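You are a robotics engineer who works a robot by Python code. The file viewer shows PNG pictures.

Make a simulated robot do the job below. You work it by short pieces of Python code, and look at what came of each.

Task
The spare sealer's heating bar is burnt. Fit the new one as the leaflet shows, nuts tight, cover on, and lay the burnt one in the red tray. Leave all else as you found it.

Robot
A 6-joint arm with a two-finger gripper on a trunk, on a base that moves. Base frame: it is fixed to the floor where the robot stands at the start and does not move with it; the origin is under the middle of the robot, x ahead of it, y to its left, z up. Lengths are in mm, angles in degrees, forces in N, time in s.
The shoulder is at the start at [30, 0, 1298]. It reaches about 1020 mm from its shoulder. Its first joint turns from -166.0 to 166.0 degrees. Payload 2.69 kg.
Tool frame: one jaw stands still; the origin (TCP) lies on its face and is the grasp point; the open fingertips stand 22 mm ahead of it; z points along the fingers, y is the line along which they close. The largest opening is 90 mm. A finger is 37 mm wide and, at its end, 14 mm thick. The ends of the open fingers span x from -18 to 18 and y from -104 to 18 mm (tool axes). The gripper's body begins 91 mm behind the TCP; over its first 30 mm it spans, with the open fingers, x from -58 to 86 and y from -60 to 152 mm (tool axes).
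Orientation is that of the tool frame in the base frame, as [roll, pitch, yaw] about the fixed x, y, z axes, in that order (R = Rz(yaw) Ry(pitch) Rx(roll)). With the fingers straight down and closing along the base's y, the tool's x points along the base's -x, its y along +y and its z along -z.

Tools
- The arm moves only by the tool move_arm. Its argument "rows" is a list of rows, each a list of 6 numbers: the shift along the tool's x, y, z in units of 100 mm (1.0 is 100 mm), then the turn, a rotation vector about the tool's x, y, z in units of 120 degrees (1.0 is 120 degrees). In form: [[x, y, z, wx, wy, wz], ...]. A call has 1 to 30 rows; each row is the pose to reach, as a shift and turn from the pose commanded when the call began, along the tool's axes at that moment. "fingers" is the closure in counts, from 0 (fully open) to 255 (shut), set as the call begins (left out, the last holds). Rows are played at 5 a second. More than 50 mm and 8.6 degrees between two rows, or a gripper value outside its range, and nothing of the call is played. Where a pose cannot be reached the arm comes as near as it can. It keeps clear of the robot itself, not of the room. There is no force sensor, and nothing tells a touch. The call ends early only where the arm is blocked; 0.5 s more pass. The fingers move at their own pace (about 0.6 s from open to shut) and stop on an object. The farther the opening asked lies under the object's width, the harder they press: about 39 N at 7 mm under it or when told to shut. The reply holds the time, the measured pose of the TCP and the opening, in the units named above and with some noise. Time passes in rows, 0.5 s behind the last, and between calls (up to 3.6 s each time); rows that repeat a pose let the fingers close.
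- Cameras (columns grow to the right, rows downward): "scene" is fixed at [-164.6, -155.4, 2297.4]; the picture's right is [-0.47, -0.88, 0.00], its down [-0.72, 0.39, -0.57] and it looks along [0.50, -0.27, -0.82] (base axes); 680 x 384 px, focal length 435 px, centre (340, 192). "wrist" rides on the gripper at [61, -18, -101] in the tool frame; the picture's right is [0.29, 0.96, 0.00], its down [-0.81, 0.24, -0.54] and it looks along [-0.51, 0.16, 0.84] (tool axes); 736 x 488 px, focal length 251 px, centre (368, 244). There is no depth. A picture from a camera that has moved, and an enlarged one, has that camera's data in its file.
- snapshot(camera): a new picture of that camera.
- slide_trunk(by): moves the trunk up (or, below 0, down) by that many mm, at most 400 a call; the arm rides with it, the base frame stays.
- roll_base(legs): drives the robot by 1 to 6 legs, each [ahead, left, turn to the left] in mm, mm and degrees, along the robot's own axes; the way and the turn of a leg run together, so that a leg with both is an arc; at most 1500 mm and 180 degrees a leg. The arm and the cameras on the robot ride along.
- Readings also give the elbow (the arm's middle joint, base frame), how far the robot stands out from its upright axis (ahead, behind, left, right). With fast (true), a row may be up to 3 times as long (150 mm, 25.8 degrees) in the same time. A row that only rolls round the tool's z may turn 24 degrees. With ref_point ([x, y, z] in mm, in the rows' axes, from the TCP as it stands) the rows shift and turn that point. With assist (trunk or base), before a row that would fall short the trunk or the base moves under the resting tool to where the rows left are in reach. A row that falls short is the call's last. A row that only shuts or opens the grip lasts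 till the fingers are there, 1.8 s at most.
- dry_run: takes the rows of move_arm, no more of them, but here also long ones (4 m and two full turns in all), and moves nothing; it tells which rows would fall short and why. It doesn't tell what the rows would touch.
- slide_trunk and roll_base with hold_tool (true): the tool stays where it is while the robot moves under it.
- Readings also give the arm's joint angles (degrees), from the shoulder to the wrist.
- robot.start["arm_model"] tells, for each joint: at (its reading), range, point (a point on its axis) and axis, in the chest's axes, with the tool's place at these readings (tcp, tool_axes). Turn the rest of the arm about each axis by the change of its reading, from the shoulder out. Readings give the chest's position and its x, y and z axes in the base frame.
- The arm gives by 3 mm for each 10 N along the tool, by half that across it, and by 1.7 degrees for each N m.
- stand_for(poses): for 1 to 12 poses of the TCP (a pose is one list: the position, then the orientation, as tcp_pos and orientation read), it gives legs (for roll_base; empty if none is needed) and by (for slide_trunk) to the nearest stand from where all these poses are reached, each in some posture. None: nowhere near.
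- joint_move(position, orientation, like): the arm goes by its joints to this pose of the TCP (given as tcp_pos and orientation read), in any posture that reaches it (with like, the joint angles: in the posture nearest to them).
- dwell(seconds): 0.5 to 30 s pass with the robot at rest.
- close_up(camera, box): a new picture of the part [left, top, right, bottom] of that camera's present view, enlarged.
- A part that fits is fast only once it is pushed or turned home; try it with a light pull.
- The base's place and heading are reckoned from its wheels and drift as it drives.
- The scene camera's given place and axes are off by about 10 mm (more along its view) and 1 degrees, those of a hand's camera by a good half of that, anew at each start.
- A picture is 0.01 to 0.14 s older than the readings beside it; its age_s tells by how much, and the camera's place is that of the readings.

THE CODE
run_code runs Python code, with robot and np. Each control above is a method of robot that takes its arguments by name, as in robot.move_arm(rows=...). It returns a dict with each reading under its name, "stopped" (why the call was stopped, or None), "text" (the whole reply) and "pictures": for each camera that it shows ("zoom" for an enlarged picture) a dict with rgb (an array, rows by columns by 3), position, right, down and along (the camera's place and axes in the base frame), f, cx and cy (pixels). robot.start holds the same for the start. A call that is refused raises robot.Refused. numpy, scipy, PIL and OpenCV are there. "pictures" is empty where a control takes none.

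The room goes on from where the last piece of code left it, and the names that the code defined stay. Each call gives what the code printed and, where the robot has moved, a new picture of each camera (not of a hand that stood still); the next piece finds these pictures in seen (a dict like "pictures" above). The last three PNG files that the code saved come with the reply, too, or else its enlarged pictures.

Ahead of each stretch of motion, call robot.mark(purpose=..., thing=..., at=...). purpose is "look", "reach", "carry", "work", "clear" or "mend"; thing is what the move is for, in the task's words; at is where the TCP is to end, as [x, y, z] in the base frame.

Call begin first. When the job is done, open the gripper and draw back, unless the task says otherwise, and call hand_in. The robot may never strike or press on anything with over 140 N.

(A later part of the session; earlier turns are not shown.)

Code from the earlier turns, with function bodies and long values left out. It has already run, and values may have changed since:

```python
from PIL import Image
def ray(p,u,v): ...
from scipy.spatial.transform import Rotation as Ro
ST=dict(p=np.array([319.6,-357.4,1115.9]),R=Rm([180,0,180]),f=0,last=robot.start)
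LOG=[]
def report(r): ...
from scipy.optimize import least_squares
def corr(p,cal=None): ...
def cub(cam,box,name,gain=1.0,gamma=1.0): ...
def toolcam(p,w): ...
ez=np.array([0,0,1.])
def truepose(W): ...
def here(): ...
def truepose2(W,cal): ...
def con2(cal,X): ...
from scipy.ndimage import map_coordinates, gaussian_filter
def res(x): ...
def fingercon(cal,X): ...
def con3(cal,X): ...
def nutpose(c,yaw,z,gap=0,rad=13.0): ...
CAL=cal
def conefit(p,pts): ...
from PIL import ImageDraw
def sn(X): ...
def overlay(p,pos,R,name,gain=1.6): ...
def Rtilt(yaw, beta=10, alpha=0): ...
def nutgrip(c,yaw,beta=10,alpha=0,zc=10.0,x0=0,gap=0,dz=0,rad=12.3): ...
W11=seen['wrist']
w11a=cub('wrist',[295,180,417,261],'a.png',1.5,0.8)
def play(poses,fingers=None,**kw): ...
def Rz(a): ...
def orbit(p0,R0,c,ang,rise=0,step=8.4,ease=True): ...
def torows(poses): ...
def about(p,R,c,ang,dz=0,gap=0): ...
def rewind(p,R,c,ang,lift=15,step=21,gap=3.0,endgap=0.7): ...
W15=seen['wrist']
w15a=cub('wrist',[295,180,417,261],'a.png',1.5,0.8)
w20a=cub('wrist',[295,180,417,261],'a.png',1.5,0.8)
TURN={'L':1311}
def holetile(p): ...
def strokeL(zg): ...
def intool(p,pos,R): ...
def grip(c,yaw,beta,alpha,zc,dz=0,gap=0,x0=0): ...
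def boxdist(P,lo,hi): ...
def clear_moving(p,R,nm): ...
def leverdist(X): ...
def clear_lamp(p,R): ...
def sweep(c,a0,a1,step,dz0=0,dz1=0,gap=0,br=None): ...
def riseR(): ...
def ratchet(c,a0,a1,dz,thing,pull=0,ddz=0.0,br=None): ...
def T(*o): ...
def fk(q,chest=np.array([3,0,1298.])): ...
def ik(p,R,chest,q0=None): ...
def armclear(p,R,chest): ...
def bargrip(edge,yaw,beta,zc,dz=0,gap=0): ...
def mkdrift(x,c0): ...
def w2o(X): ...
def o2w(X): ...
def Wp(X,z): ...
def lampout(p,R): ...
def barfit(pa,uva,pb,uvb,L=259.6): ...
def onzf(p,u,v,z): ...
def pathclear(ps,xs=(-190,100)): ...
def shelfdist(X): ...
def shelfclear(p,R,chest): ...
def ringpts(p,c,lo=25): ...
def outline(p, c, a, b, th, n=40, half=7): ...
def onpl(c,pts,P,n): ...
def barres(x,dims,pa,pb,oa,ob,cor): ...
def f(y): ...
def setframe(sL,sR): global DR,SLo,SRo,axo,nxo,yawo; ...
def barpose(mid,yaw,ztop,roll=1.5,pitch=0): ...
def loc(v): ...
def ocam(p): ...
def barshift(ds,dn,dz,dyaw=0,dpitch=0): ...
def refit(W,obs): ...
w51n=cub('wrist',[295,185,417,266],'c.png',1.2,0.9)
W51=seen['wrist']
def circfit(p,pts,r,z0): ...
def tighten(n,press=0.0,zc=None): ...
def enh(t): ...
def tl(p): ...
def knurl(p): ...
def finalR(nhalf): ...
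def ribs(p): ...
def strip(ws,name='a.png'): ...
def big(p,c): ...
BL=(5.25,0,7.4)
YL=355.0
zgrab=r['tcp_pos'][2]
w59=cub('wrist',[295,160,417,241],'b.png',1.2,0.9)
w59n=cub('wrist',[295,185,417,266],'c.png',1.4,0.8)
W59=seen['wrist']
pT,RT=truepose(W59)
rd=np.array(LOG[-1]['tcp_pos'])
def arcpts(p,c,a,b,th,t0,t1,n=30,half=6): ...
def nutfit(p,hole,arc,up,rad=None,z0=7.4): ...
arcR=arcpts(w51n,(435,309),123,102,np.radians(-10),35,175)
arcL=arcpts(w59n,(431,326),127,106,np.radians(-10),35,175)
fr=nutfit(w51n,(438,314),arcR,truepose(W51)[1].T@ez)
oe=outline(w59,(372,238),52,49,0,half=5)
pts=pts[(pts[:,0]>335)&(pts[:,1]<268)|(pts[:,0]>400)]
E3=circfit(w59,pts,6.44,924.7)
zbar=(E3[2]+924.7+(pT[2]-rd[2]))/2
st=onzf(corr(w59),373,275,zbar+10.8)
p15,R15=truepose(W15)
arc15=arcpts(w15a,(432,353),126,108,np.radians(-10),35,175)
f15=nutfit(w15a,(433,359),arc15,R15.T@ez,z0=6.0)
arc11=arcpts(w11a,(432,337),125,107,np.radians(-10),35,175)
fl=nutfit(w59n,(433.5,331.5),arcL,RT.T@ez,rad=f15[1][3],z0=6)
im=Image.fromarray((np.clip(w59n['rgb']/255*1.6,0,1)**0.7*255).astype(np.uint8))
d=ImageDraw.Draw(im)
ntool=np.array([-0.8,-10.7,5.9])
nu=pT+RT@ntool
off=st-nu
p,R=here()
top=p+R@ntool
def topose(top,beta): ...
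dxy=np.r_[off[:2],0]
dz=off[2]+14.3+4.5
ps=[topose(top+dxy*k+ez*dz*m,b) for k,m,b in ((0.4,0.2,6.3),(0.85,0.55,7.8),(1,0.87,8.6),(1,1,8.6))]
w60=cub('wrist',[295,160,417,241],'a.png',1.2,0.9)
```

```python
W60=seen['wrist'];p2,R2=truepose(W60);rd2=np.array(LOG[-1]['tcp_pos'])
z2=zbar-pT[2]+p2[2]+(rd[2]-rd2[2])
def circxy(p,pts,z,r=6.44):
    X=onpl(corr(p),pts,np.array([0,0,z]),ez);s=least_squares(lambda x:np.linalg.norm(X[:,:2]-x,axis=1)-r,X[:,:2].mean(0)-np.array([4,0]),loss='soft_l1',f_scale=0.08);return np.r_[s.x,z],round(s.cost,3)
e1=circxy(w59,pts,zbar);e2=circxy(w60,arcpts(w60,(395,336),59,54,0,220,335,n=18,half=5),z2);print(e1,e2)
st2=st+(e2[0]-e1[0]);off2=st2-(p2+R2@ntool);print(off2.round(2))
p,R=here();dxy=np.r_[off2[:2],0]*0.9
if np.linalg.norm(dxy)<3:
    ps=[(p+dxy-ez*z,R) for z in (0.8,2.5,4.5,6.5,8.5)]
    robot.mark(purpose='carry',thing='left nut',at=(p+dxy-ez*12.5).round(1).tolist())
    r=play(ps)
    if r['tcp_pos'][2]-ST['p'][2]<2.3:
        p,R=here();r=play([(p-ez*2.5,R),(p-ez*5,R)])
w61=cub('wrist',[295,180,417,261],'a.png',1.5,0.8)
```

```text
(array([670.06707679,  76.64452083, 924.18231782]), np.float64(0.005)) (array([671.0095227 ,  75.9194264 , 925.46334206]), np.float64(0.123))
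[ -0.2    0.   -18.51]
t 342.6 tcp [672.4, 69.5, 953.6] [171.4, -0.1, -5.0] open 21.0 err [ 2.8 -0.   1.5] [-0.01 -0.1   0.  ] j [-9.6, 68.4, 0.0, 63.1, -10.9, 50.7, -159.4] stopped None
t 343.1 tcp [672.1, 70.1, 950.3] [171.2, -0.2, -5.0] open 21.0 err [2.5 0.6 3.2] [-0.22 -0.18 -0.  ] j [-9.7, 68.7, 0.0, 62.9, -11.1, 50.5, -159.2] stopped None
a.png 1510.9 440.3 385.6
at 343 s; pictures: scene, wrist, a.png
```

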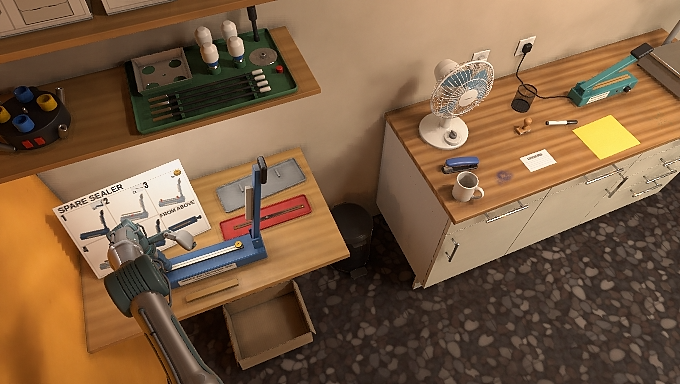

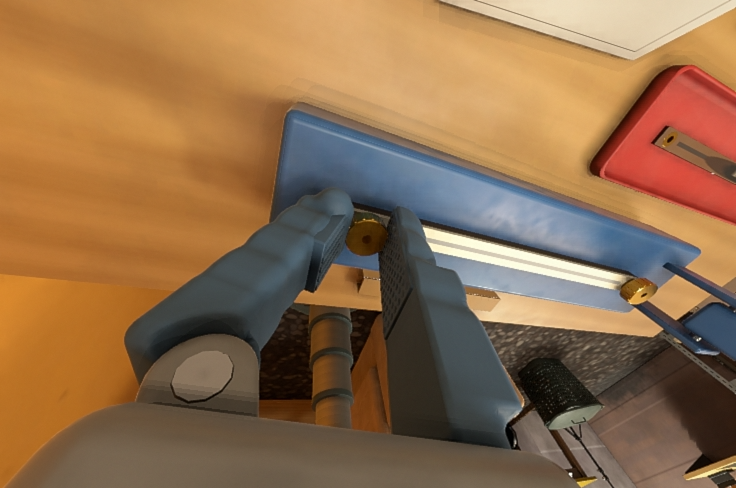

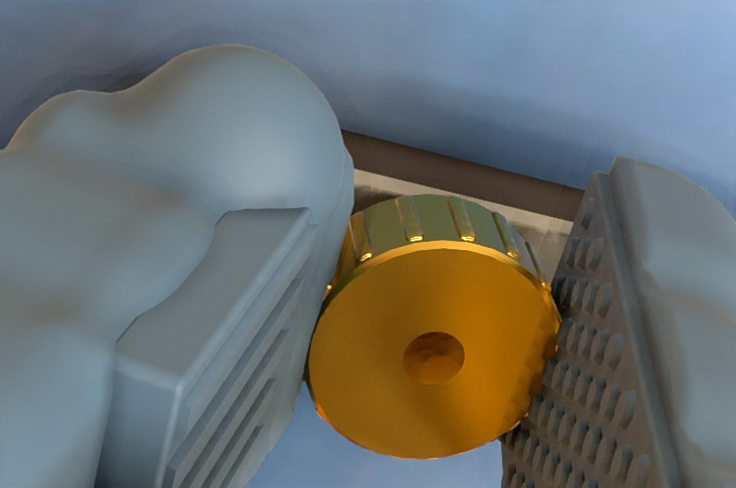

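```python
p,R=here();p=p+np.array([0.2,0.6,0.3]);cL=p+R@np.array([-0.5,-10.8,6.0]);print(cL)
ps=orbit(p,R,cL,-320,-0.5,step=14)
robot.mark(purpose='work',thing='left nut',at=ps[-1][0].round(1).tolist())
r=play(ps,fast=True);TURN['Lon']=320
w62=cub('wrist',[295,180,417,261],'a.png',1.5,0.8)
Image.fromarray(np.hstack([big(w61,(434,358)),big(w62,(434,356)),big(w20a,(426,355))])).save('b.png')
```

```text
[670.19752303  79.93579018 939.87470773]
t 348.3 tcp [679.5, 70.9, 949.4] [171.5, -0.1, 34.9] open 21.0 err [ 3.3 -1.3  2.5] [ 0.14 -0.02 -0.1 ] j [-9.4, 66.5, 0.0, 68.2, -11.4, 41.7, 161.7] stopped None
a.png 1510.9 440.3 385.6
at 348 s; pictures: scene, wrist, a.png, b.png
```

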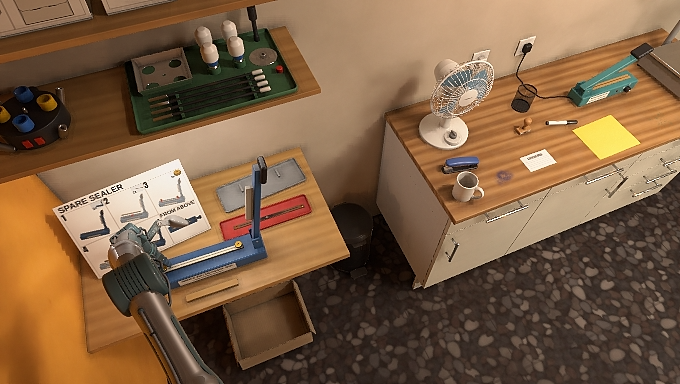

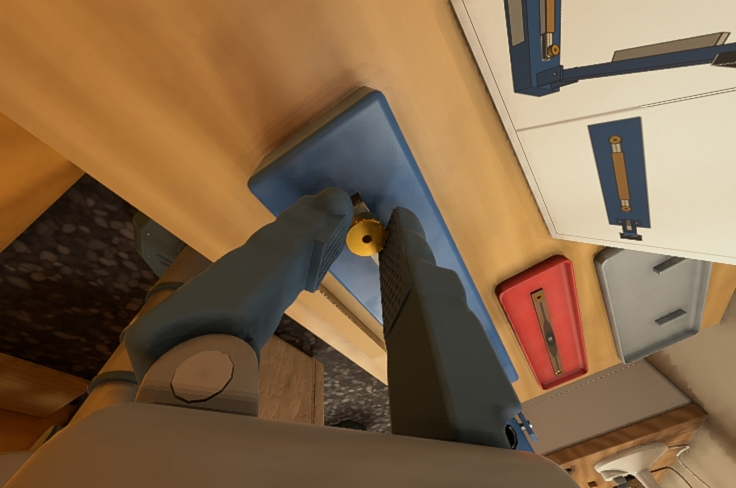

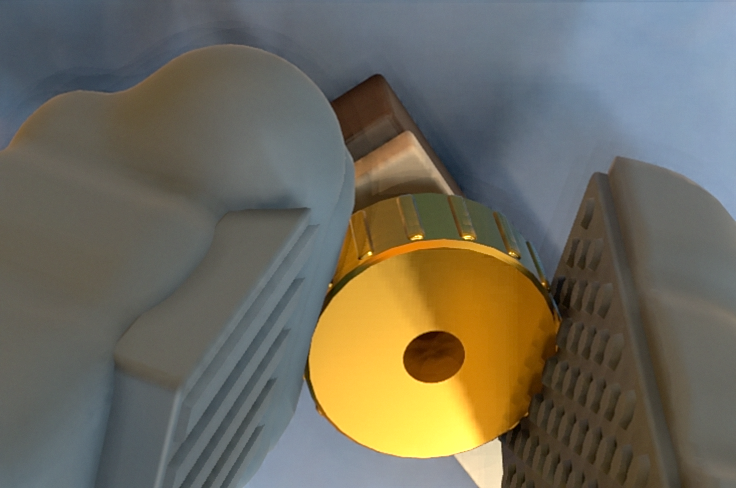

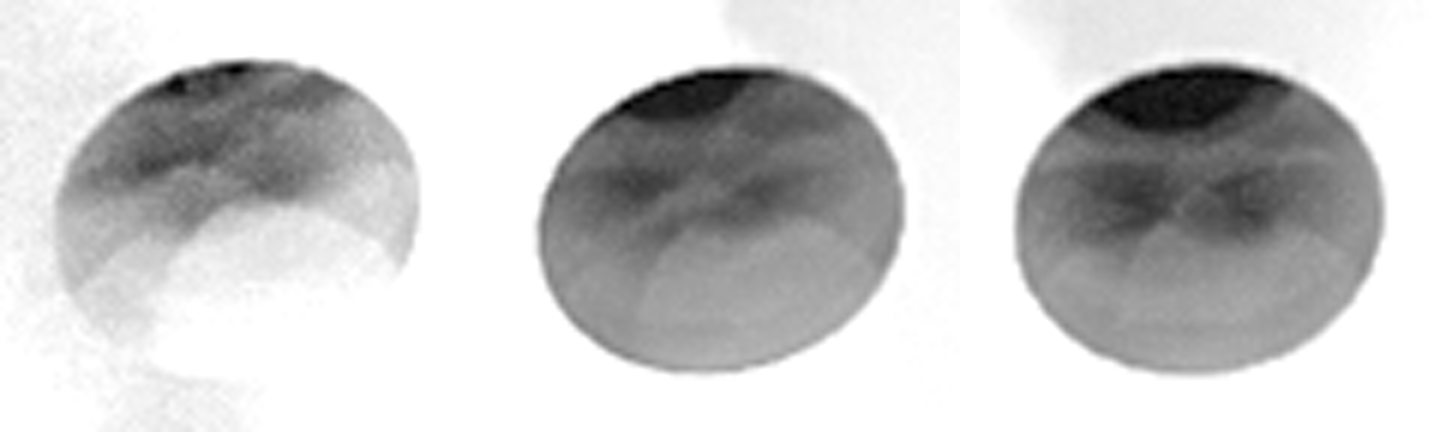

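```python
import inspect
p=cub('wrist',[295,180,417,261],'a.png',1.3,0.8)
r=robot.snapshot(camera='wrist');Image.fromarray(r['pictures']['wrist']['rgb']).save('b.png')
s=cub('scene',[148,228,268,296],'c.png',1.2,0.9)
for L in LOG[-12:]:
    print(L['time_s'],L['tcp_pos'],L['orientation'],L['opening'],L['joint angles'][-1])
p,R=here()
print(grip(cL,35,8.6,0,7.4)[0],p)
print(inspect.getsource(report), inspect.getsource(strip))
```

```text
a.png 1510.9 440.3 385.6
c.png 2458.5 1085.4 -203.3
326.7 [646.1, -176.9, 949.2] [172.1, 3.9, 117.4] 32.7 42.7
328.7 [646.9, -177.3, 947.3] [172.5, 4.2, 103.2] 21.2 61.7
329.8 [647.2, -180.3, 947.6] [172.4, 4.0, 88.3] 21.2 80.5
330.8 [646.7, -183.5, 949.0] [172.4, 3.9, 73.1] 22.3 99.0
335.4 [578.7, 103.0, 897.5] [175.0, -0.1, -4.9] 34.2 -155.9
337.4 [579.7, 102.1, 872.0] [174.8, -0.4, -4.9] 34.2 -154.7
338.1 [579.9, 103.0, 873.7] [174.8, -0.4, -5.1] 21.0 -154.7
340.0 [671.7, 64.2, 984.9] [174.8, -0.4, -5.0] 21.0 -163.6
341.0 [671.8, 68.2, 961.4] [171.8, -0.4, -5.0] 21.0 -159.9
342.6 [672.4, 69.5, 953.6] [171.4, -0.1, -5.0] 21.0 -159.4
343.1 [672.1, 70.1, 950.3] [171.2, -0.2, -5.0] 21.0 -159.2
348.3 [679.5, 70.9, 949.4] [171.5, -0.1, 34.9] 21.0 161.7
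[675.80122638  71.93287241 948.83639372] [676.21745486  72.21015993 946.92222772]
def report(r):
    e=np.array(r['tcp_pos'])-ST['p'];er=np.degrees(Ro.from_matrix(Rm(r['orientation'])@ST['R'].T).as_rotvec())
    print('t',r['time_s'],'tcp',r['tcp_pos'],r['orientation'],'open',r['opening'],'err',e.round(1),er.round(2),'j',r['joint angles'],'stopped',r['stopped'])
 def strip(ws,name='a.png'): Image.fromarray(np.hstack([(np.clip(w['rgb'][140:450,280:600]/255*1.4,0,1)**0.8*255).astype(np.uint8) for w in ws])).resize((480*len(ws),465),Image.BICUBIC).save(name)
at 348 s; pictures: a.png, b.png, c.png
```

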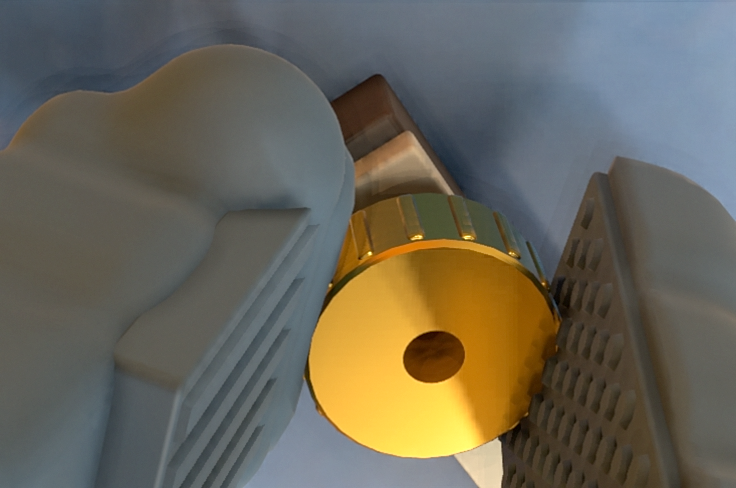

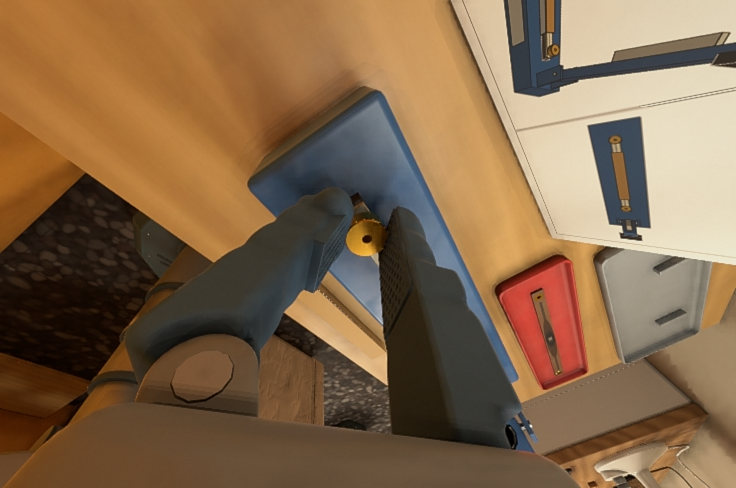

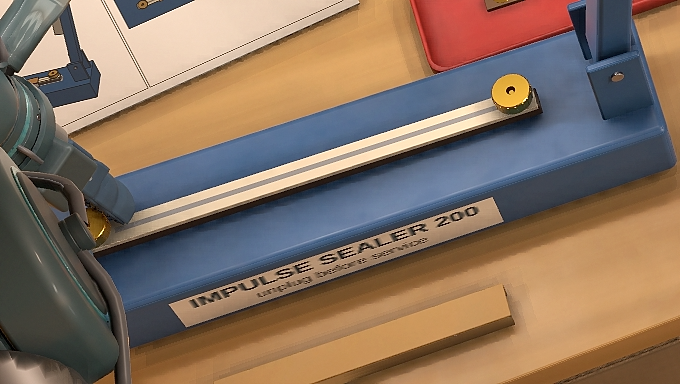

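```python
cL=np.array([670.7,79.6,940.7])
p,R=here()
def rewind_to(p,R,c,y0,y1,b0,br,lift=14,step=23.5,gap=3.0):
    # blend from present pose to grip(c,y1,*br) while swinging back
    ang=y1-y0;n=int(np.ceil(abs(ang)/step))+1;wt=np.ones(n);wt[0]=wt[-1]=.5;s=np.cumsum(wt)/wt.sum()
    ps=[about(p,R,c,0,0.3,1.0),about(p,R,c,0,lift*0.35,gap)]
    for i,k in enumerate(s):
        ps.append(grip(c,y0+ang*k,b0+(br[0]-b0)*k,br[1],br[2],dz=lift*(0.75 if i==0 else 0.7 if i==n-1 else 1),gap=gap))
    ps+=[grip(c,y1,*br,dz=lift*0.2,gap=gap),grip(c,y1,*br)]
    return ps
ps=rewind_to(p,R,cL,35,350,8.6,(5.25,0,7.4))
print(len(ps),ps[-1][0])
robot.mark(purpose='reach',thing='left nut',at=[float(x) for x in ps[-1][0]])
r=play(ps,fingers=160,fast=True)
w1=cub('wrist',[295,180,417,261],'a.png',1.3,0.8)
```

```text
19 [668.91546244  69.47938458 949.07547427]
t 352.9 tcp [671.6, 67.9, 951.7] [174.8, -0.1, -10.1] open 33.2 err [ 2.7 -1.6  2.6] [ 0.03 -0.11 -0.1 ] j [-8.4, 68.1, 0.0, 63.8, -6.4, 49.4, -158.4] stopped None
a.png 1510.9 440.3 385.6
at 353 s; pictures: scene, wrist, a.png
```

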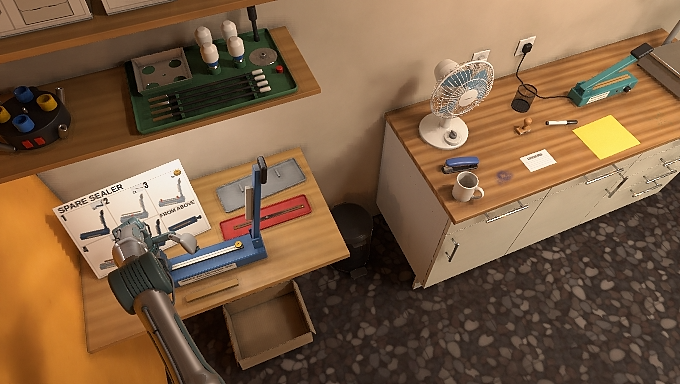

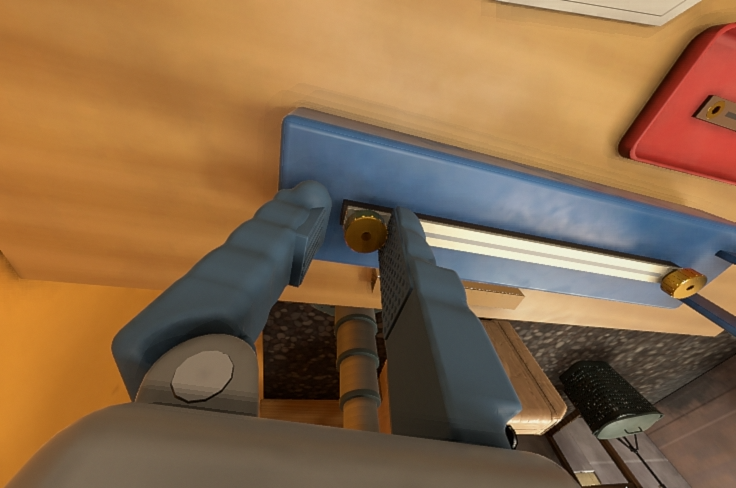

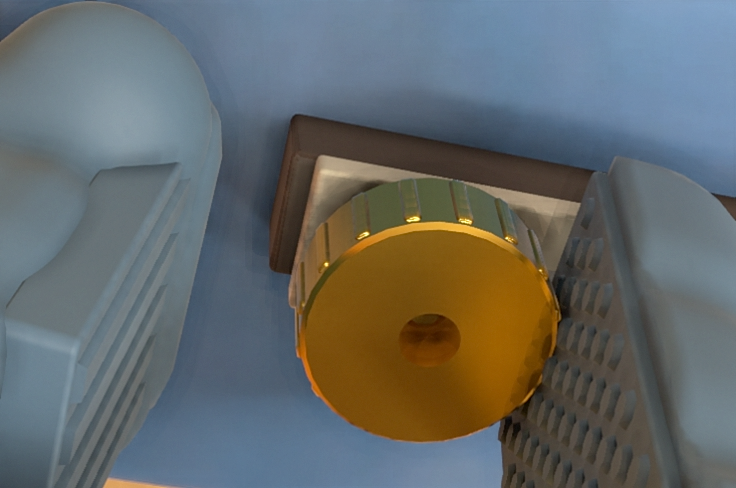

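```python
def intool(pic,u,v,y=-10.8):
    t=toolcam(pic,CAL['w'])
    d=t['along']+t['right']*(u-pic['cx'])/pic['f']+t['down']*(v-pic['cy'])/pic['f']
    return t['position'],d
pp={'f':1510.9,'cx':440.3,'cy':385.6}
def nut_tool(pic,u,v,wpx):
    o,d=intool(pic,u,v); dep=pic['f']*21.0/wpx
    return o+d*dep
print(nut_tool(w1,433,356,247),nut_tool(w1,430,340,254))
for uv in [(433,356),(430,340)]:
    o,d=intool(w1,*uv)
    for x in (-1,0,1): print(uv,(o+d*(x-o[0])/d[0]).round(1))
```

```text
[  3.5736895  -11.92856617  -0.85465046] [  6.33147954 -12.97440437  -3.19089927]
(433, 356) [ -1.  -10.6   7.1]
(433, 356) [  0.  -10.9   5.4]
(433, 356) [  1.  -11.2   3.6]
(430, 340) [ -1.  -10.9   9.9]
(430, 340) [  0.  -11.2   8.1]
(430, 340) [  1.  -11.5   6.3]
at 353 s; pictures: none, as the robot has not moved
```

```python
robot.mark(purpose='work',thing='left nut',at=[float(x) for x in grip(cL,35,*BL,dz=-1.4)[0]])
p,R=here()
r=play([(p-ez*0.7,R)]*2,fingers=255)
if 20.3<r['opening']<22.6:
    p,R=here()
    r=play(orbit(p,R,cL,-315,-0.65,step=18),fast=True);TURN['Lon']+=315
w2=cub('wrist',[295,180,417,261],'a.png',1.3,0.8)
```

```text
t 353.9 tcp [671.8, 69.0, 949.6] [174.5, 0.0, -10.1] open 20.8 err [ 2.9 -0.5  1.2] [-0.25  0.04 -0.1 ] j [-8.5, 68.4, 0.0, 63.4, -6.7, 49.8, -158.1] stopped None
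t 358.1 tcp [677.7, 69.6, 949.6] [174.8, -0.2, 35.0] open 20.8 err [ 1.1 -1.6  1.9] [ 0.16 -0.14  0.  ] j [-8.4, 67.1, 0.0, 66.5, -6.6, 43.9, 156.9] stopped None
a.png 1510.9 440.3 385.6
at 358 s; pictures: scene, wrist, a.png
```

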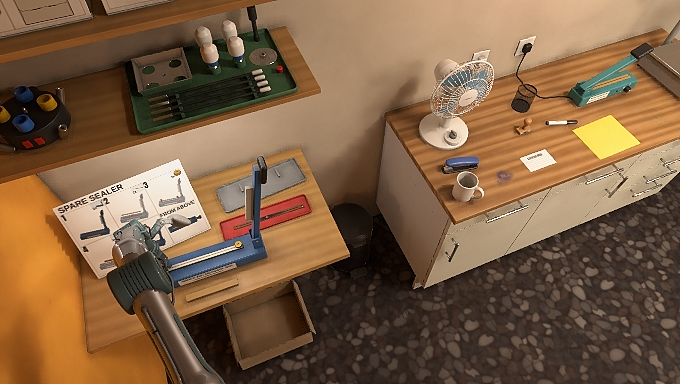

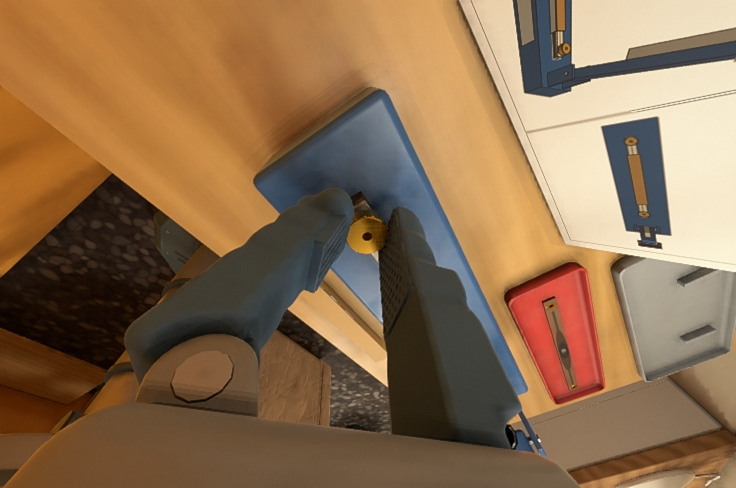

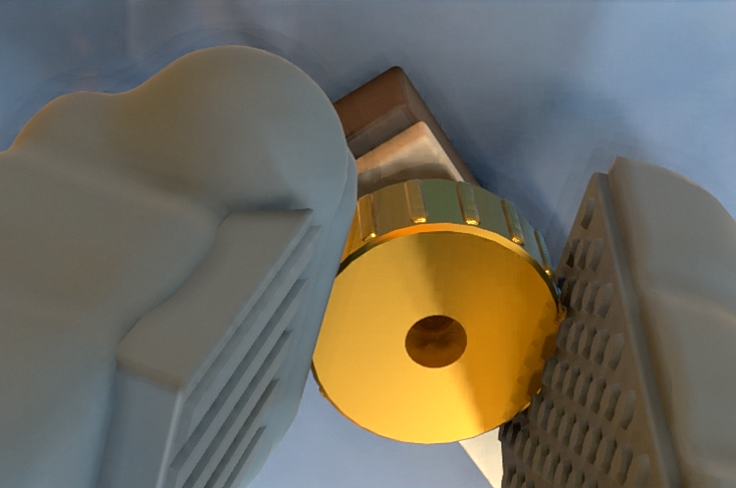

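```python
def stroke(ang_back,ang,rise=-0.65,pre=0.0):
    p,R=here()
    ps=rewind(p-ez*pre,R,cL,ang_back,lift=14,step=24,endgap=0)
    robot.mark(purpose='reach',thing='left nut',at=[float(x) for x in ps[-1][0]])
    r=play(ps,fingers=160,fast=True)
    p,R=here();ob=orbit(p,R,cL,-ang,rise,step=18)
    robot.mark(purpose='work',thing='left nut',at=[float(x) for x in ob[-1][0]])
    r=play([(p,R)]*2,fingers=255)
    if not 20.3<r['opening']<22.8: raise RuntimeError('grip')
    r=play(ob,fast=True);TURN['Lon']+=ang
    return r
stroke(315,315)
w3=cub('wrist',[295,180,417,261],'a.png',1.3,0.8);print(TURN)
```

```text
t 362.3 tcp [671.2, 68.1, 951.2] [174.7, -0.4, -9.9] open 34.3 err [ 2.3 -1.4  3.5] [-0.12 -0.39  0.1 ] j [-8.5, 68.1, 0.0, 64.3, -6.7, 48.8, -158.2] stopped None
t 363.0 tcp [671.5, 68.2, 949.5] [174.6, -0.3, -9.8] open 20.8 err [ 2.6 -1.3  1.8] [-0.2  -0.27  0.2 ] j [-8.5, 68.2, 0.0, 63.9, -7.0, 49.1, -158.0] stopped None
t 367.2 tcp [678.7, 69.3, 947.4] [174.6, -0.1, 35.3] open 20.8 err [ 2.1 -1.9  0.3] [-0.07 -0.17  0.3 ] j [-8.4, 67.1, 0.0, 66.6, -6.7, 43.6, 156.7] stopped None
a.png 1510.9 440.3 385.6
{'L': 1641, 'R': 1536, 'Ron': np.float64(1661.0), 'Lon': 950}
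at 367 s; pictures: scene, wrist, a.png
```

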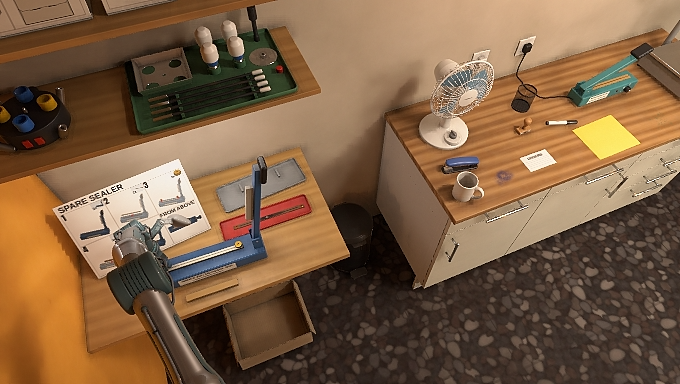

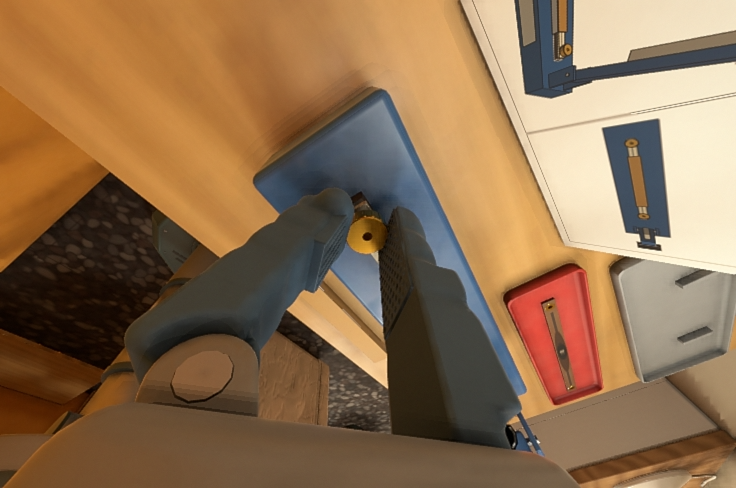

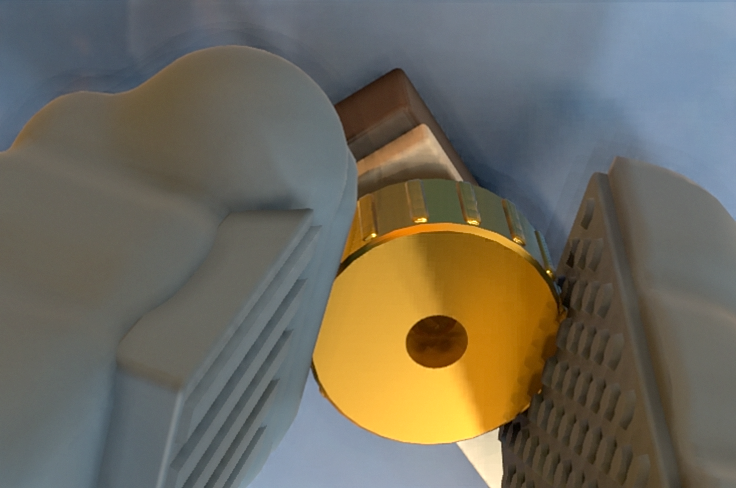

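```python
def nutgap(pic,R,uvn,uvc,x=0):
    o,d=intool(pic,*uvn);N=o+d*(x-o[0])/d[0]
    o,d=intool(pic,*uvc);ow=R@(o-N);dw=R@d
    n3=np.array([nxo[0],nxo[1],0])
    t=(8-ow@n3)/(dw@n3);P=ow+dw*t
    return N.round(1),round(P[2],2),round(P@np.array([axo[0],axo[1],0]),1)
print(nutgap(w1,Rtilt(35,8.6,0),(433,356),(409,131)))
print(nutgap(w2,Rtilt(35,5.25,0),(436,341),(424,121)))
print(nutgap(w3,Rtilt(35,5.25,0),(437,341),(425,124)))
r=robot.snapshot(camera='wrist');print(r.get('tcp_pos'),r['text'][:300])
```

```text
(array([  0. , -10.9,   5.4]), np.float64(-12.67), np.float64(14.1))
(array([  0. , -10.6,   8.2]), np.float64(-14.64), np.float64(13.0))
(array([  0. , -10.5,   8.2]), np.float64(-13.66), np.float64(13.1))
None taken
at 367 s; pictures: none, as the robot has not moved
```

```python
stroke(315,315)
w4=cub('wrist',[295,180,417,261],'a.png',1.3,0.8);print(TURN)
```

```text
t 371.3 tcp [671.1, 68.3, 948.8] [175.0, 0.0, -9.8] open 33.9 err [ 2.2 -1.2  1.7] [ 0.25 -0.04  0.2 ] j [-8.3, 68.3, 0.0, 63.9, -6.3, 49.1, -158.6] stopped None
t 372.3 tcp [670.9, 68.7, 947.7] [174.7, 0.0, -9.9] open 21.2 err [ 2.  -0.8  0.6] [-0.05  0.01  0.1 ] j [-8.4, 68.5, 0.0, 63.6, -6.5, 49.4, -158.4] stopped None
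t 376.5 tcp [677.8, 69.5, 946.3] [174.7, -0.2, 34.7] open 21.2 err [ 1.2 -1.7 -0.1] [ 0.07 -0.19 -0.3 ] j [-8.4, 67.2, 0.0, 66.6, -6.7, 43.6, 157.2] stopped None
a.png 1510.9 440.3 385.6
{'L': 1641, 'R': 1536, 'Ron': np.float64(1661.0), 'Lon': 1265}
at 377 s; pictures: scene, wrist, a.png
```

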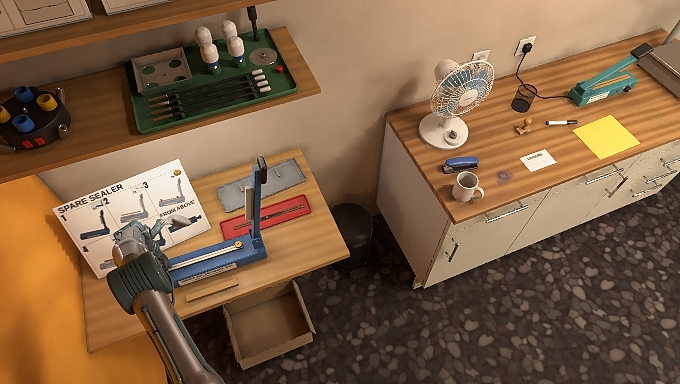

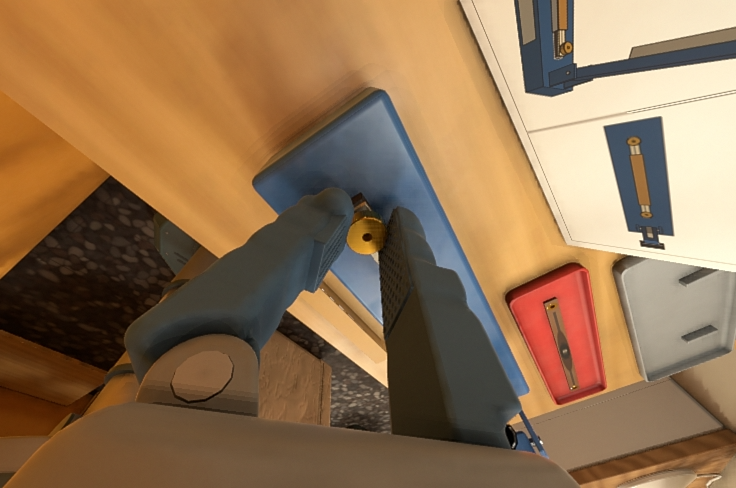

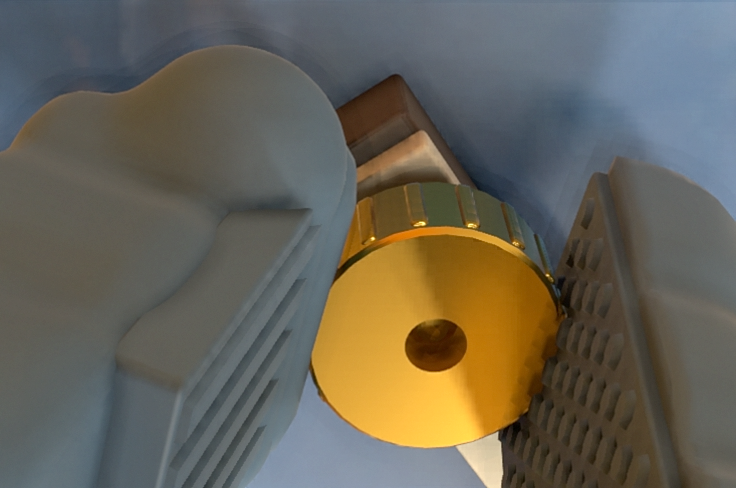

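```python
stroke(315,315,rise=-0.6,pre=-0.8)
w5=cub('wrist',[295,180,417,261],'a.png',1.3,0.8);print(TURN)
```

```text
t 380.6 tcp [671.4, 67.2, 948.7] [175.0, 0.1, -9.8] open 33.9 err [ 2.5 -2.3  1.5] [0.26 0.06 0.2 ] j [-8.3, 68.4, 0.0, 63.7, -6.4, 49.4, -158.7] stopped None
t 381.3 tcp [672.1, 68.8, 949.1] [174.6, -0.4, -9.8] open 20.8 err [ 3.2 -0.7  1.9] [-0.22 -0.37  0.2 ] j [-8.6, 68.2, 0.0, 64.2, -7.2, 48.8, -157.9] stopped None
t 385.5 tcp [679.4, 69.8, 946.9] [174.9, -0.1, 35.6] open 20.8 err [ 2.8 -1.4  0.3] [0.18 0.01 0.6 ] j [-8.3, 67.1, 0.0, 66.7, -6.4, 43.5, 156.1] stopped None
a.png 1510.9 440.3 385.6
{'L': 1641, 'R': 1536, 'Ron': np.float64(1661.0), 'Lon': 1580}
at 385 s; pictures: scene, wrist, a.png
```

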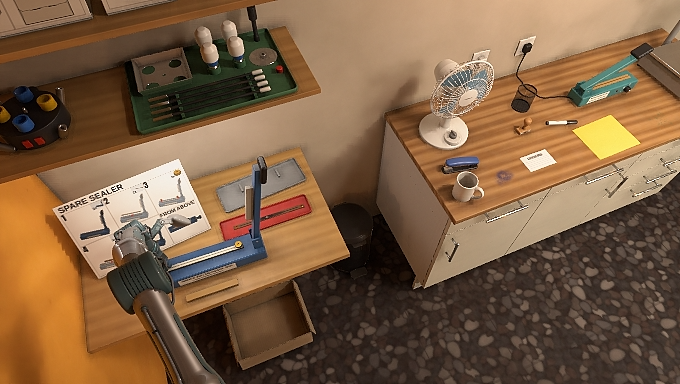

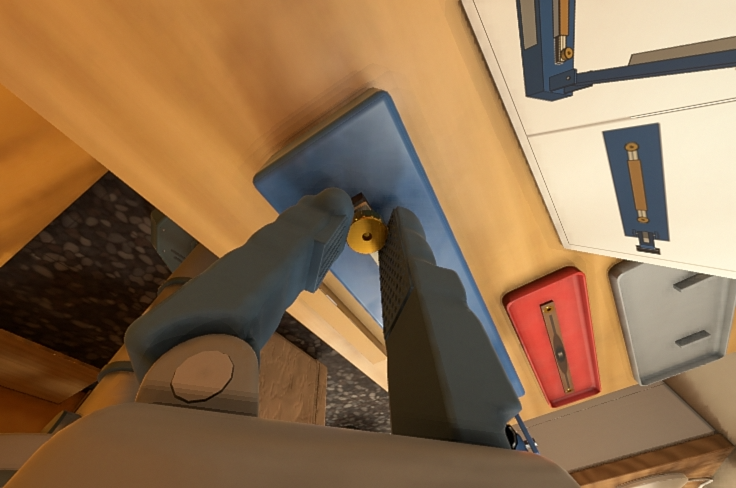

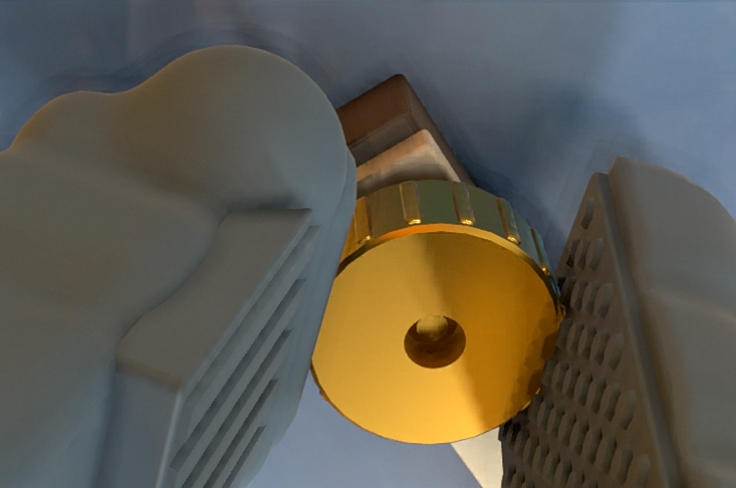

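```python
for L in LOG:
    if 295<L['time_s']<332: print(L['time_s'],L['tcp_pos'],L['orientation'],L['opening'],L['joint angles'][-1])
print(ST['last']['text'])
```

```text
297.8 [646.7, -175.0, 948.3] [172.2, 4.1, 123.0] 32.0 36.1
300.5 [646.4, -182.3, 947.9] [172.4, 3.8, 75.2] 21.0 96.5
302.2 [642.4, -188.9, 948.3] [172.6, 4.0, 27.3] 21.0 148.1
304.6 [645.1, -174.1, 946.2] [172.3, 4.2, 122.8] 32.9 36.1
307.4 [646.1, -183.0, 948.1] [172.7, 4.0, 75.4] 21.1 96.2
309.2 [642.2, -187.9, 946.2] [172.6, 3.9, 27.3] 20.9 147.9
312.0 [645.5, -174.5, 947.4] [172.1, 3.9, 123.0] 32.1 35.7
314.8 [646.8, -183.7, 948.7] [172.5, 4.1, 75.4] 20.9 96.5
316.6 [641.1, -188.6, 948.9] [172.5, 4.1, 27.6] 20.9 147.9
318.7 [648.4, -178.3, 948.9] [172.2, 4.1, 99.4] 32.8 66.4
320.8 [647.3, -181.7, 948.9] [172.5, 4.0, 83.1] 21.9 86.7
321.6 [646.1, -183.4, 947.8] [172.6, 4.1, 67.8] 20.9 105.2
322.6 [645.6, -184.2, 948.6] [172.5, 3.9, 57.5] 20.9 116.7
323.5 [643.8, -186.4, 948.3] [172.5, 4.0, 43.0] 20.9 132.5
324.6 [642.5, -188.5, 948.3] [172.6, 4.1, 27.6] 20.9 147.8
326.7 [646.1, -176.9, 949.2] [172.1, 3.9, 117.4] 32.7 42.7
328.7 [646.9, -177.3, 947.3] [172.5, 4.2, 103.2] 21.2 61.7
329.8 [647.2, -180.3, 947.6] [172.4, 4.0, 88.3] 21.2 80.5
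330.8 [646.7, -183.5, 949.0] [172.4, 3.9, 73.1] 22.3 99.0
time_s: 385.5
tcp_pos: [679.4, 69.8, 946.9]
orientation: [174.9, -0.1, 35.6]
opening: 20.8
joint angles: [-8.3, 67.1, 0.0, 66.7, -6.4, 43.5, 156.1]
elbow: [364.1, 50.3, 1417.8]
joints allow a turn about the tool's z of: [10.0, -330.0]
trunk travel left (down, up): [-367.0, 173.0]
robot x, y, heading: [-48.8, 2.2, -1.0]
stands out: [822.0, 270.0, 270.0, 270.0]
chest position: [-45.1, 0.4, 1297.6]
chest axes: [[0.9998, -0.0195, -0.0042], [0.0195, 0.9998, -0.0004], [0.0042, 0.0003, 1.0]]
at 385 s; pictures: none, as the robot has not moved
```

```python
stroke(182.5,60,rise=-0.1,pre=-0.3)
w6=cub('wrist',[295,180,417,261],'a.png',1.3,0.8);print(TURN)
```

```text
t 388.4 tcp [666.1, 88.0, 949.2] [174.9, 0.3, -142.6] open 34.1 err [1.7 0.2 2.3] [ 0.06 -0.33 -0.1 ] j [-6.8, 68.7, 0.0, 63.1, 5.8, 50.7, -35.6] stopped None
t 389.4 tcp [668.3, 86.2, 946.8] [174.7, 0.2, -142.6] open 20.9 err [ 3.9 -1.6 -0.1] [ 0.16 -0.13 -0.1 ] j [-6.7, 68.8, 0.0, 62.8, 5.9, 50.8, -35.8] stopped None
t 390.8 tcp [677.3, 87.6, 948.9] [174.9, 0.0, 157.9] open 22.7 err [ 2.7 -1.5  2.1] [-0.14  0.06  0.4 ] j [-6.7, 67.3, 0.0, 66.3, 6.4, 43.9, 23.2] stopped None
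a.png 1510.9 440.3 385.6
{'L': 1641, 'R': 1536, 'Ron': np.float64(1661.0), 'Lon': 1640}
at 391 s; pictures: scene, wrist, a.png
```

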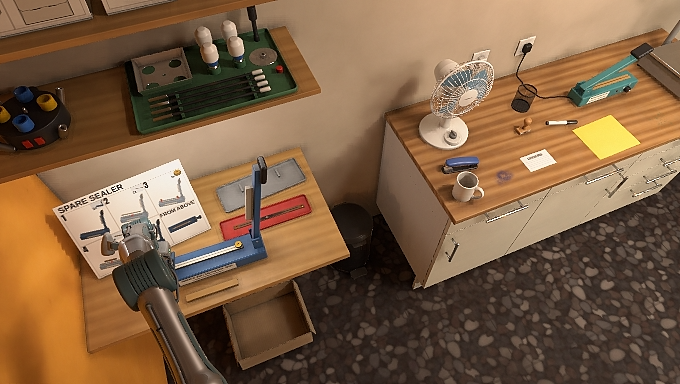

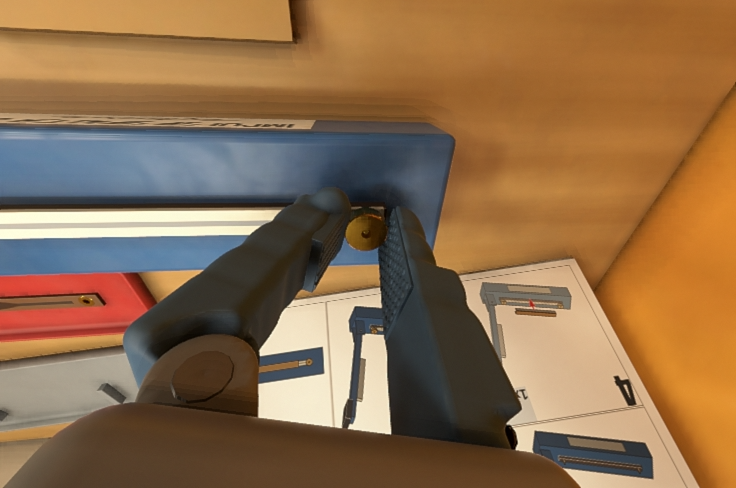

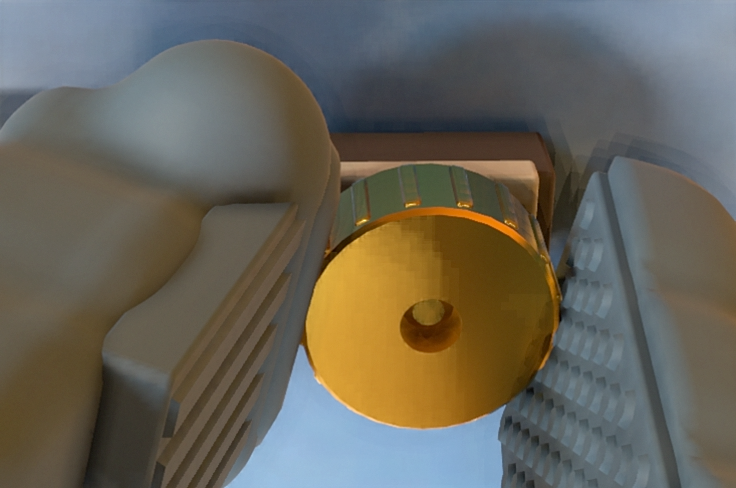

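```python
p,R=here();ob=orbit(p,R,cL,-11,-0.3,step=6,ease=False)
robot.mark(purpose='work',thing='left nut',at=[float(x) for x in ob[-1][0]])
r=play(ob)
w7=cub('wrist',[295,180,417,261],'a.png',1.3,0.8)
for L in LOG:
    if L['time_s']<110: print(L['time_s'],L['tcp_pos'],L['orientation'],L['opening'],L['joint angles'][-1])
```

```text
t 391.6 tcp [677.8, 87.5, 949.3] [174.8, 0.0, 146.6] open 21.8 err [ 1.4 -0.7  2.8] [-0.04  0.03  0.1 ] j [-6.8, 67.0, 0.0, 66.9, 5.9, 42.7, 34.9] stopped None
a.png 1510.9 440.3 385.6
3.8 [559.2, -18.4, 1111.9] [179.9, 0.1, 95.0] 89.9 83.0
5.3 [660.8, -43.6, 1031.7] [-180.0, 0.0, 83.1] 45.2 92.9
6.5 [665.4, -44.6, 954.9] [-179.9, 0.0, 83.1] 33.7 92.9
7.7 [664.6, -45.9, 932.2] [-180.0, 0.0, 83.1] 33.7 92.9
8.4 [664.3, -45.8, 932.2] [-179.9, 0.0, 83.1] 21.5 92.8
9.8 [663.9, -44.7, 962.4] [-179.9, 0.0, 83.1] 21.5 92.8
12.2 [564.1, -32.5, 871.7] [-179.9, 0.0, 83.0] 21.5 93.4
12.7 [564.0, -32.5, 871.7] [179.9, -0.1, 83.1] 21.5 93.4
13.5 [564.0, -32.5, 871.7] [-179.9, -0.1, 83.1] 36.8 93.5
16.4 [672.8, 72.7, 973.5] [180.0, 0.2, 22.1] 38.7 164.6
17.7 [673.3, 77.1, 948.6] [180.0, 0.2, 22.2] 38.7 164.8
18.2 [673.2, 77.8, 951.6] [-179.7, 0.3, 22.2] 13.6 164.6
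19.5 [673.2, 74.5, 949.7] [174.7, 0.1, 23.2] 33.6 172.1
20.2 [672.8, 78.7, 946.2] [174.8, 0.1, 23.1] 21.6 172.2
23.2 [677.3, 93.0, 948.1] [175.2, 0.1, 112.9] 21.3 72.8
29.6 [667.2, 78.6, 948.4] [174.5, 0.4, -10.3] 20.8 -155.1
30.1 [667.2, 78.6, 948.4] [174.5, 0.4, -10.2] 20.8 -155.1
34.7 [675.7, 77.3, 947.2] [174.5, -0.1, 27.2] 34.0 168.7
35.5 [673.6, 80.2, 946.2] [174.6, 0.1, 27.3] 21.4 168.9
38.1 [672.6, 96.9, 948.6] [175.1, 0.1, 147.1] 21.0 34.6
40.4 [659.2, 89.3, 948.9] [174.9, -0.3, -108.1] 21.0 -66.4
42.7 [668.1, 78.6, 948.9] [174.5, 0.0, -7.5] 21.1 -157.1
43.3 [668.1, 78.6, 949.0] [174.1, -0.1, -7.8] 21.1 -156.8
47.9 [674.2, 79.1, 947.8] [174.5, 0.1, 26.2] 33.2 169.5
48.9 [673.7, 79.2, 948.2] [174.6, 0.2, 26.2] 22.1 169.6
51.5 [673.6, 96.5, 949.5] [175.1, 0.0, 136.1] 20.7 46.8
54.0 [658.3, 91.4, 949.4] [174.6, -0.4, -113.7] 20.7 -61.4
56.6 [669.4, 77.9, 951.2] [174.5, -0.1, -3.6] 20.7 -161.0
57.2 [669.3, 77.9, 951.7] [174.5, -0.1, -3.7] 20.7 -160.8
61.7 [674.5, 78.9, 948.9] [174.6, 0.2, 26.3] 34.0 169.5
63.0 [674.7, 79.9, 949.7] [174.5, 0.2, 26.3] 22.3 169.6
66.0 [666.7, 97.2, 949.4] [174.9, -0.2, -168.8] 20.9 -10.6
69.0 [667.7, 78.7, 951.3] [174.6, 0.1, -3.5] 20.9 -161.2
73.3 [674.9, 79.7, 949.5] [174.4, 0.2, 26.1] 33.9 169.9
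73.8 [674.8, 79.1, 949.8] [174.6, 0.0, 26.3] 22.6 169.5
78.3 [668.0, 78.5, 954.7] [174.4, 0.1, -3.6] 20.7 -161.1
79.6 [668.9, 78.7, 979.7] [174.4, -0.1, -3.8] 20.7 -161.0
81.9 [572.7, 116.5, 873.7] [174.5, -0.3, -4.1] 20.7 -149.4
86.7 [647.2, -178.7, 974.3] [172.2, 4.0, 47.8] 33.8 129.3
88.0 [642.4, -178.8, 949.7] [172.6, 4.0, 28.2] 33.8 150.1
88.5 [639.2, -177.9, 948.9] [172.5, 4.0, 27.6] 22.0 151.0
91.6 [642.4, -162.4, 949.0] [172.3, 4.4, 134.8] 22.0 18.7
92.4 [642.4, -162.8, 949.0] [172.4, 4.2, 124.0] 20.8 32.8
94.6 [639.3, -178.7, 948.7] [172.6, 3.9, 27.8] 32.8 150.8
97.5 [644.4, -165.8, 948.8] [172.5, 4.6, 124.1] 20.8 33.6
99.8 [641.9, -177.5, 949.6] [172.4, 3.9, 27.8] 32.0 150.9
102.7 [644.2, -163.6, 949.3] [172.4, 4.5, 124.1] 20.6 32.8
105.0 [640.9, -178.7, 949.9] [172.3, 4.0, 27.6] 32.7 151.2
107.7 [644.2, -164.7, 949.8] [172.4, 4.6, 124.1] 20.7 32.9
109.8 [640.5, -179.3, 949.3] [172.3, 4.0, 27.6] 32.7 151.5
at 392 s; pictures: scene, wrist, a.png
```

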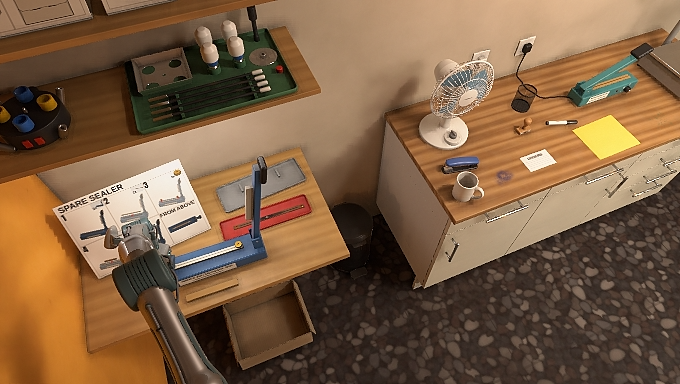

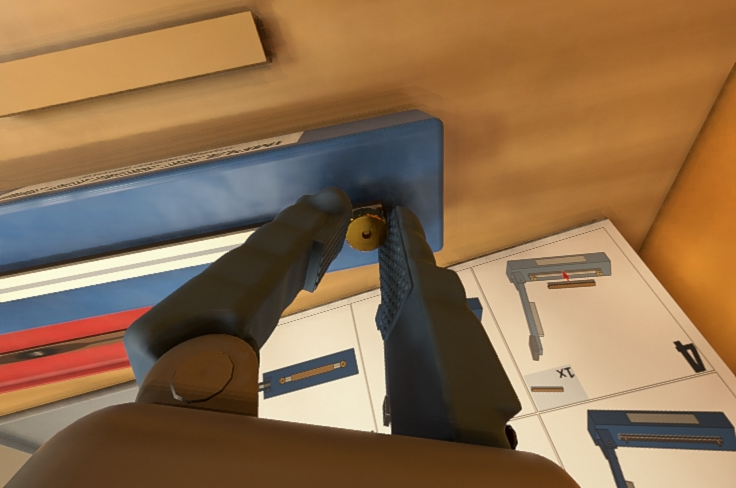

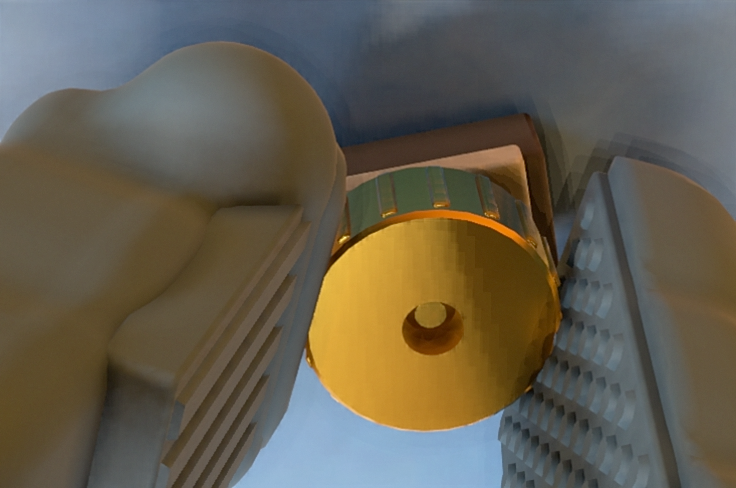

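```python
p,R=here()
ang=114.6-146.5
ps=[about(p,R,cL,0,1,1.0),about(p,R,cL,ang*0.15,5,2.5),about(p,R,cL,ang*0.4,7,2.5),about(p,R,cL,ang*0.65,6,2.5),about(p,R,cL,ang*0.88,3,2.0),about(p,R,cL,ang,-0.7,0)]
robot.mark(purpose='reach',thing='left nut',at=[float(x) for x in ps[-1][0]])
r=play(ps,fingers=165)
p,R=here();ob=orbit(p,R,cL,-15,0,step=6,ease=False)
robot.mark(purpose='work',thing='left nut',at=[float(x) for x in ob[-1][0]])
r=play([(p,R)]*2,fingers=255)
w8=cub('wrist',[295,180,417,261],'a.png',1.3,0.8)
if 20.3<r['opening']<22.4:
    r=play(ob)
    w9=cub('wrist',[295,180,417,261],'b.png',1.3,0.8)
```

```text
t 393.2 tcp [683.1, 83.5, 948.2] [174.4, 0.1, 114.4] open 31.5 err [ 3.1 -0.4  2.4] [ 0.05 -0.36 -0.2 ] j [-7.3, 66.5, 0.0, 68.4, 2.6, 39.4, 69.9] stopped None
t 394.1 tcp [682.5, 83.3, 945.6] [174.3, 0.1, 114.3] open 22.6 err [ 2.5 -0.6 -0.2] [ 0.1  -0.45 -0.3 ] j [-7.3, 66.5, 0.0, 68.5, 2.6, 39.4, 69.9] stopped None
a.png 1510.9 440.3 385.6
at 394 s; pictures: scene, wrist, a.png
```

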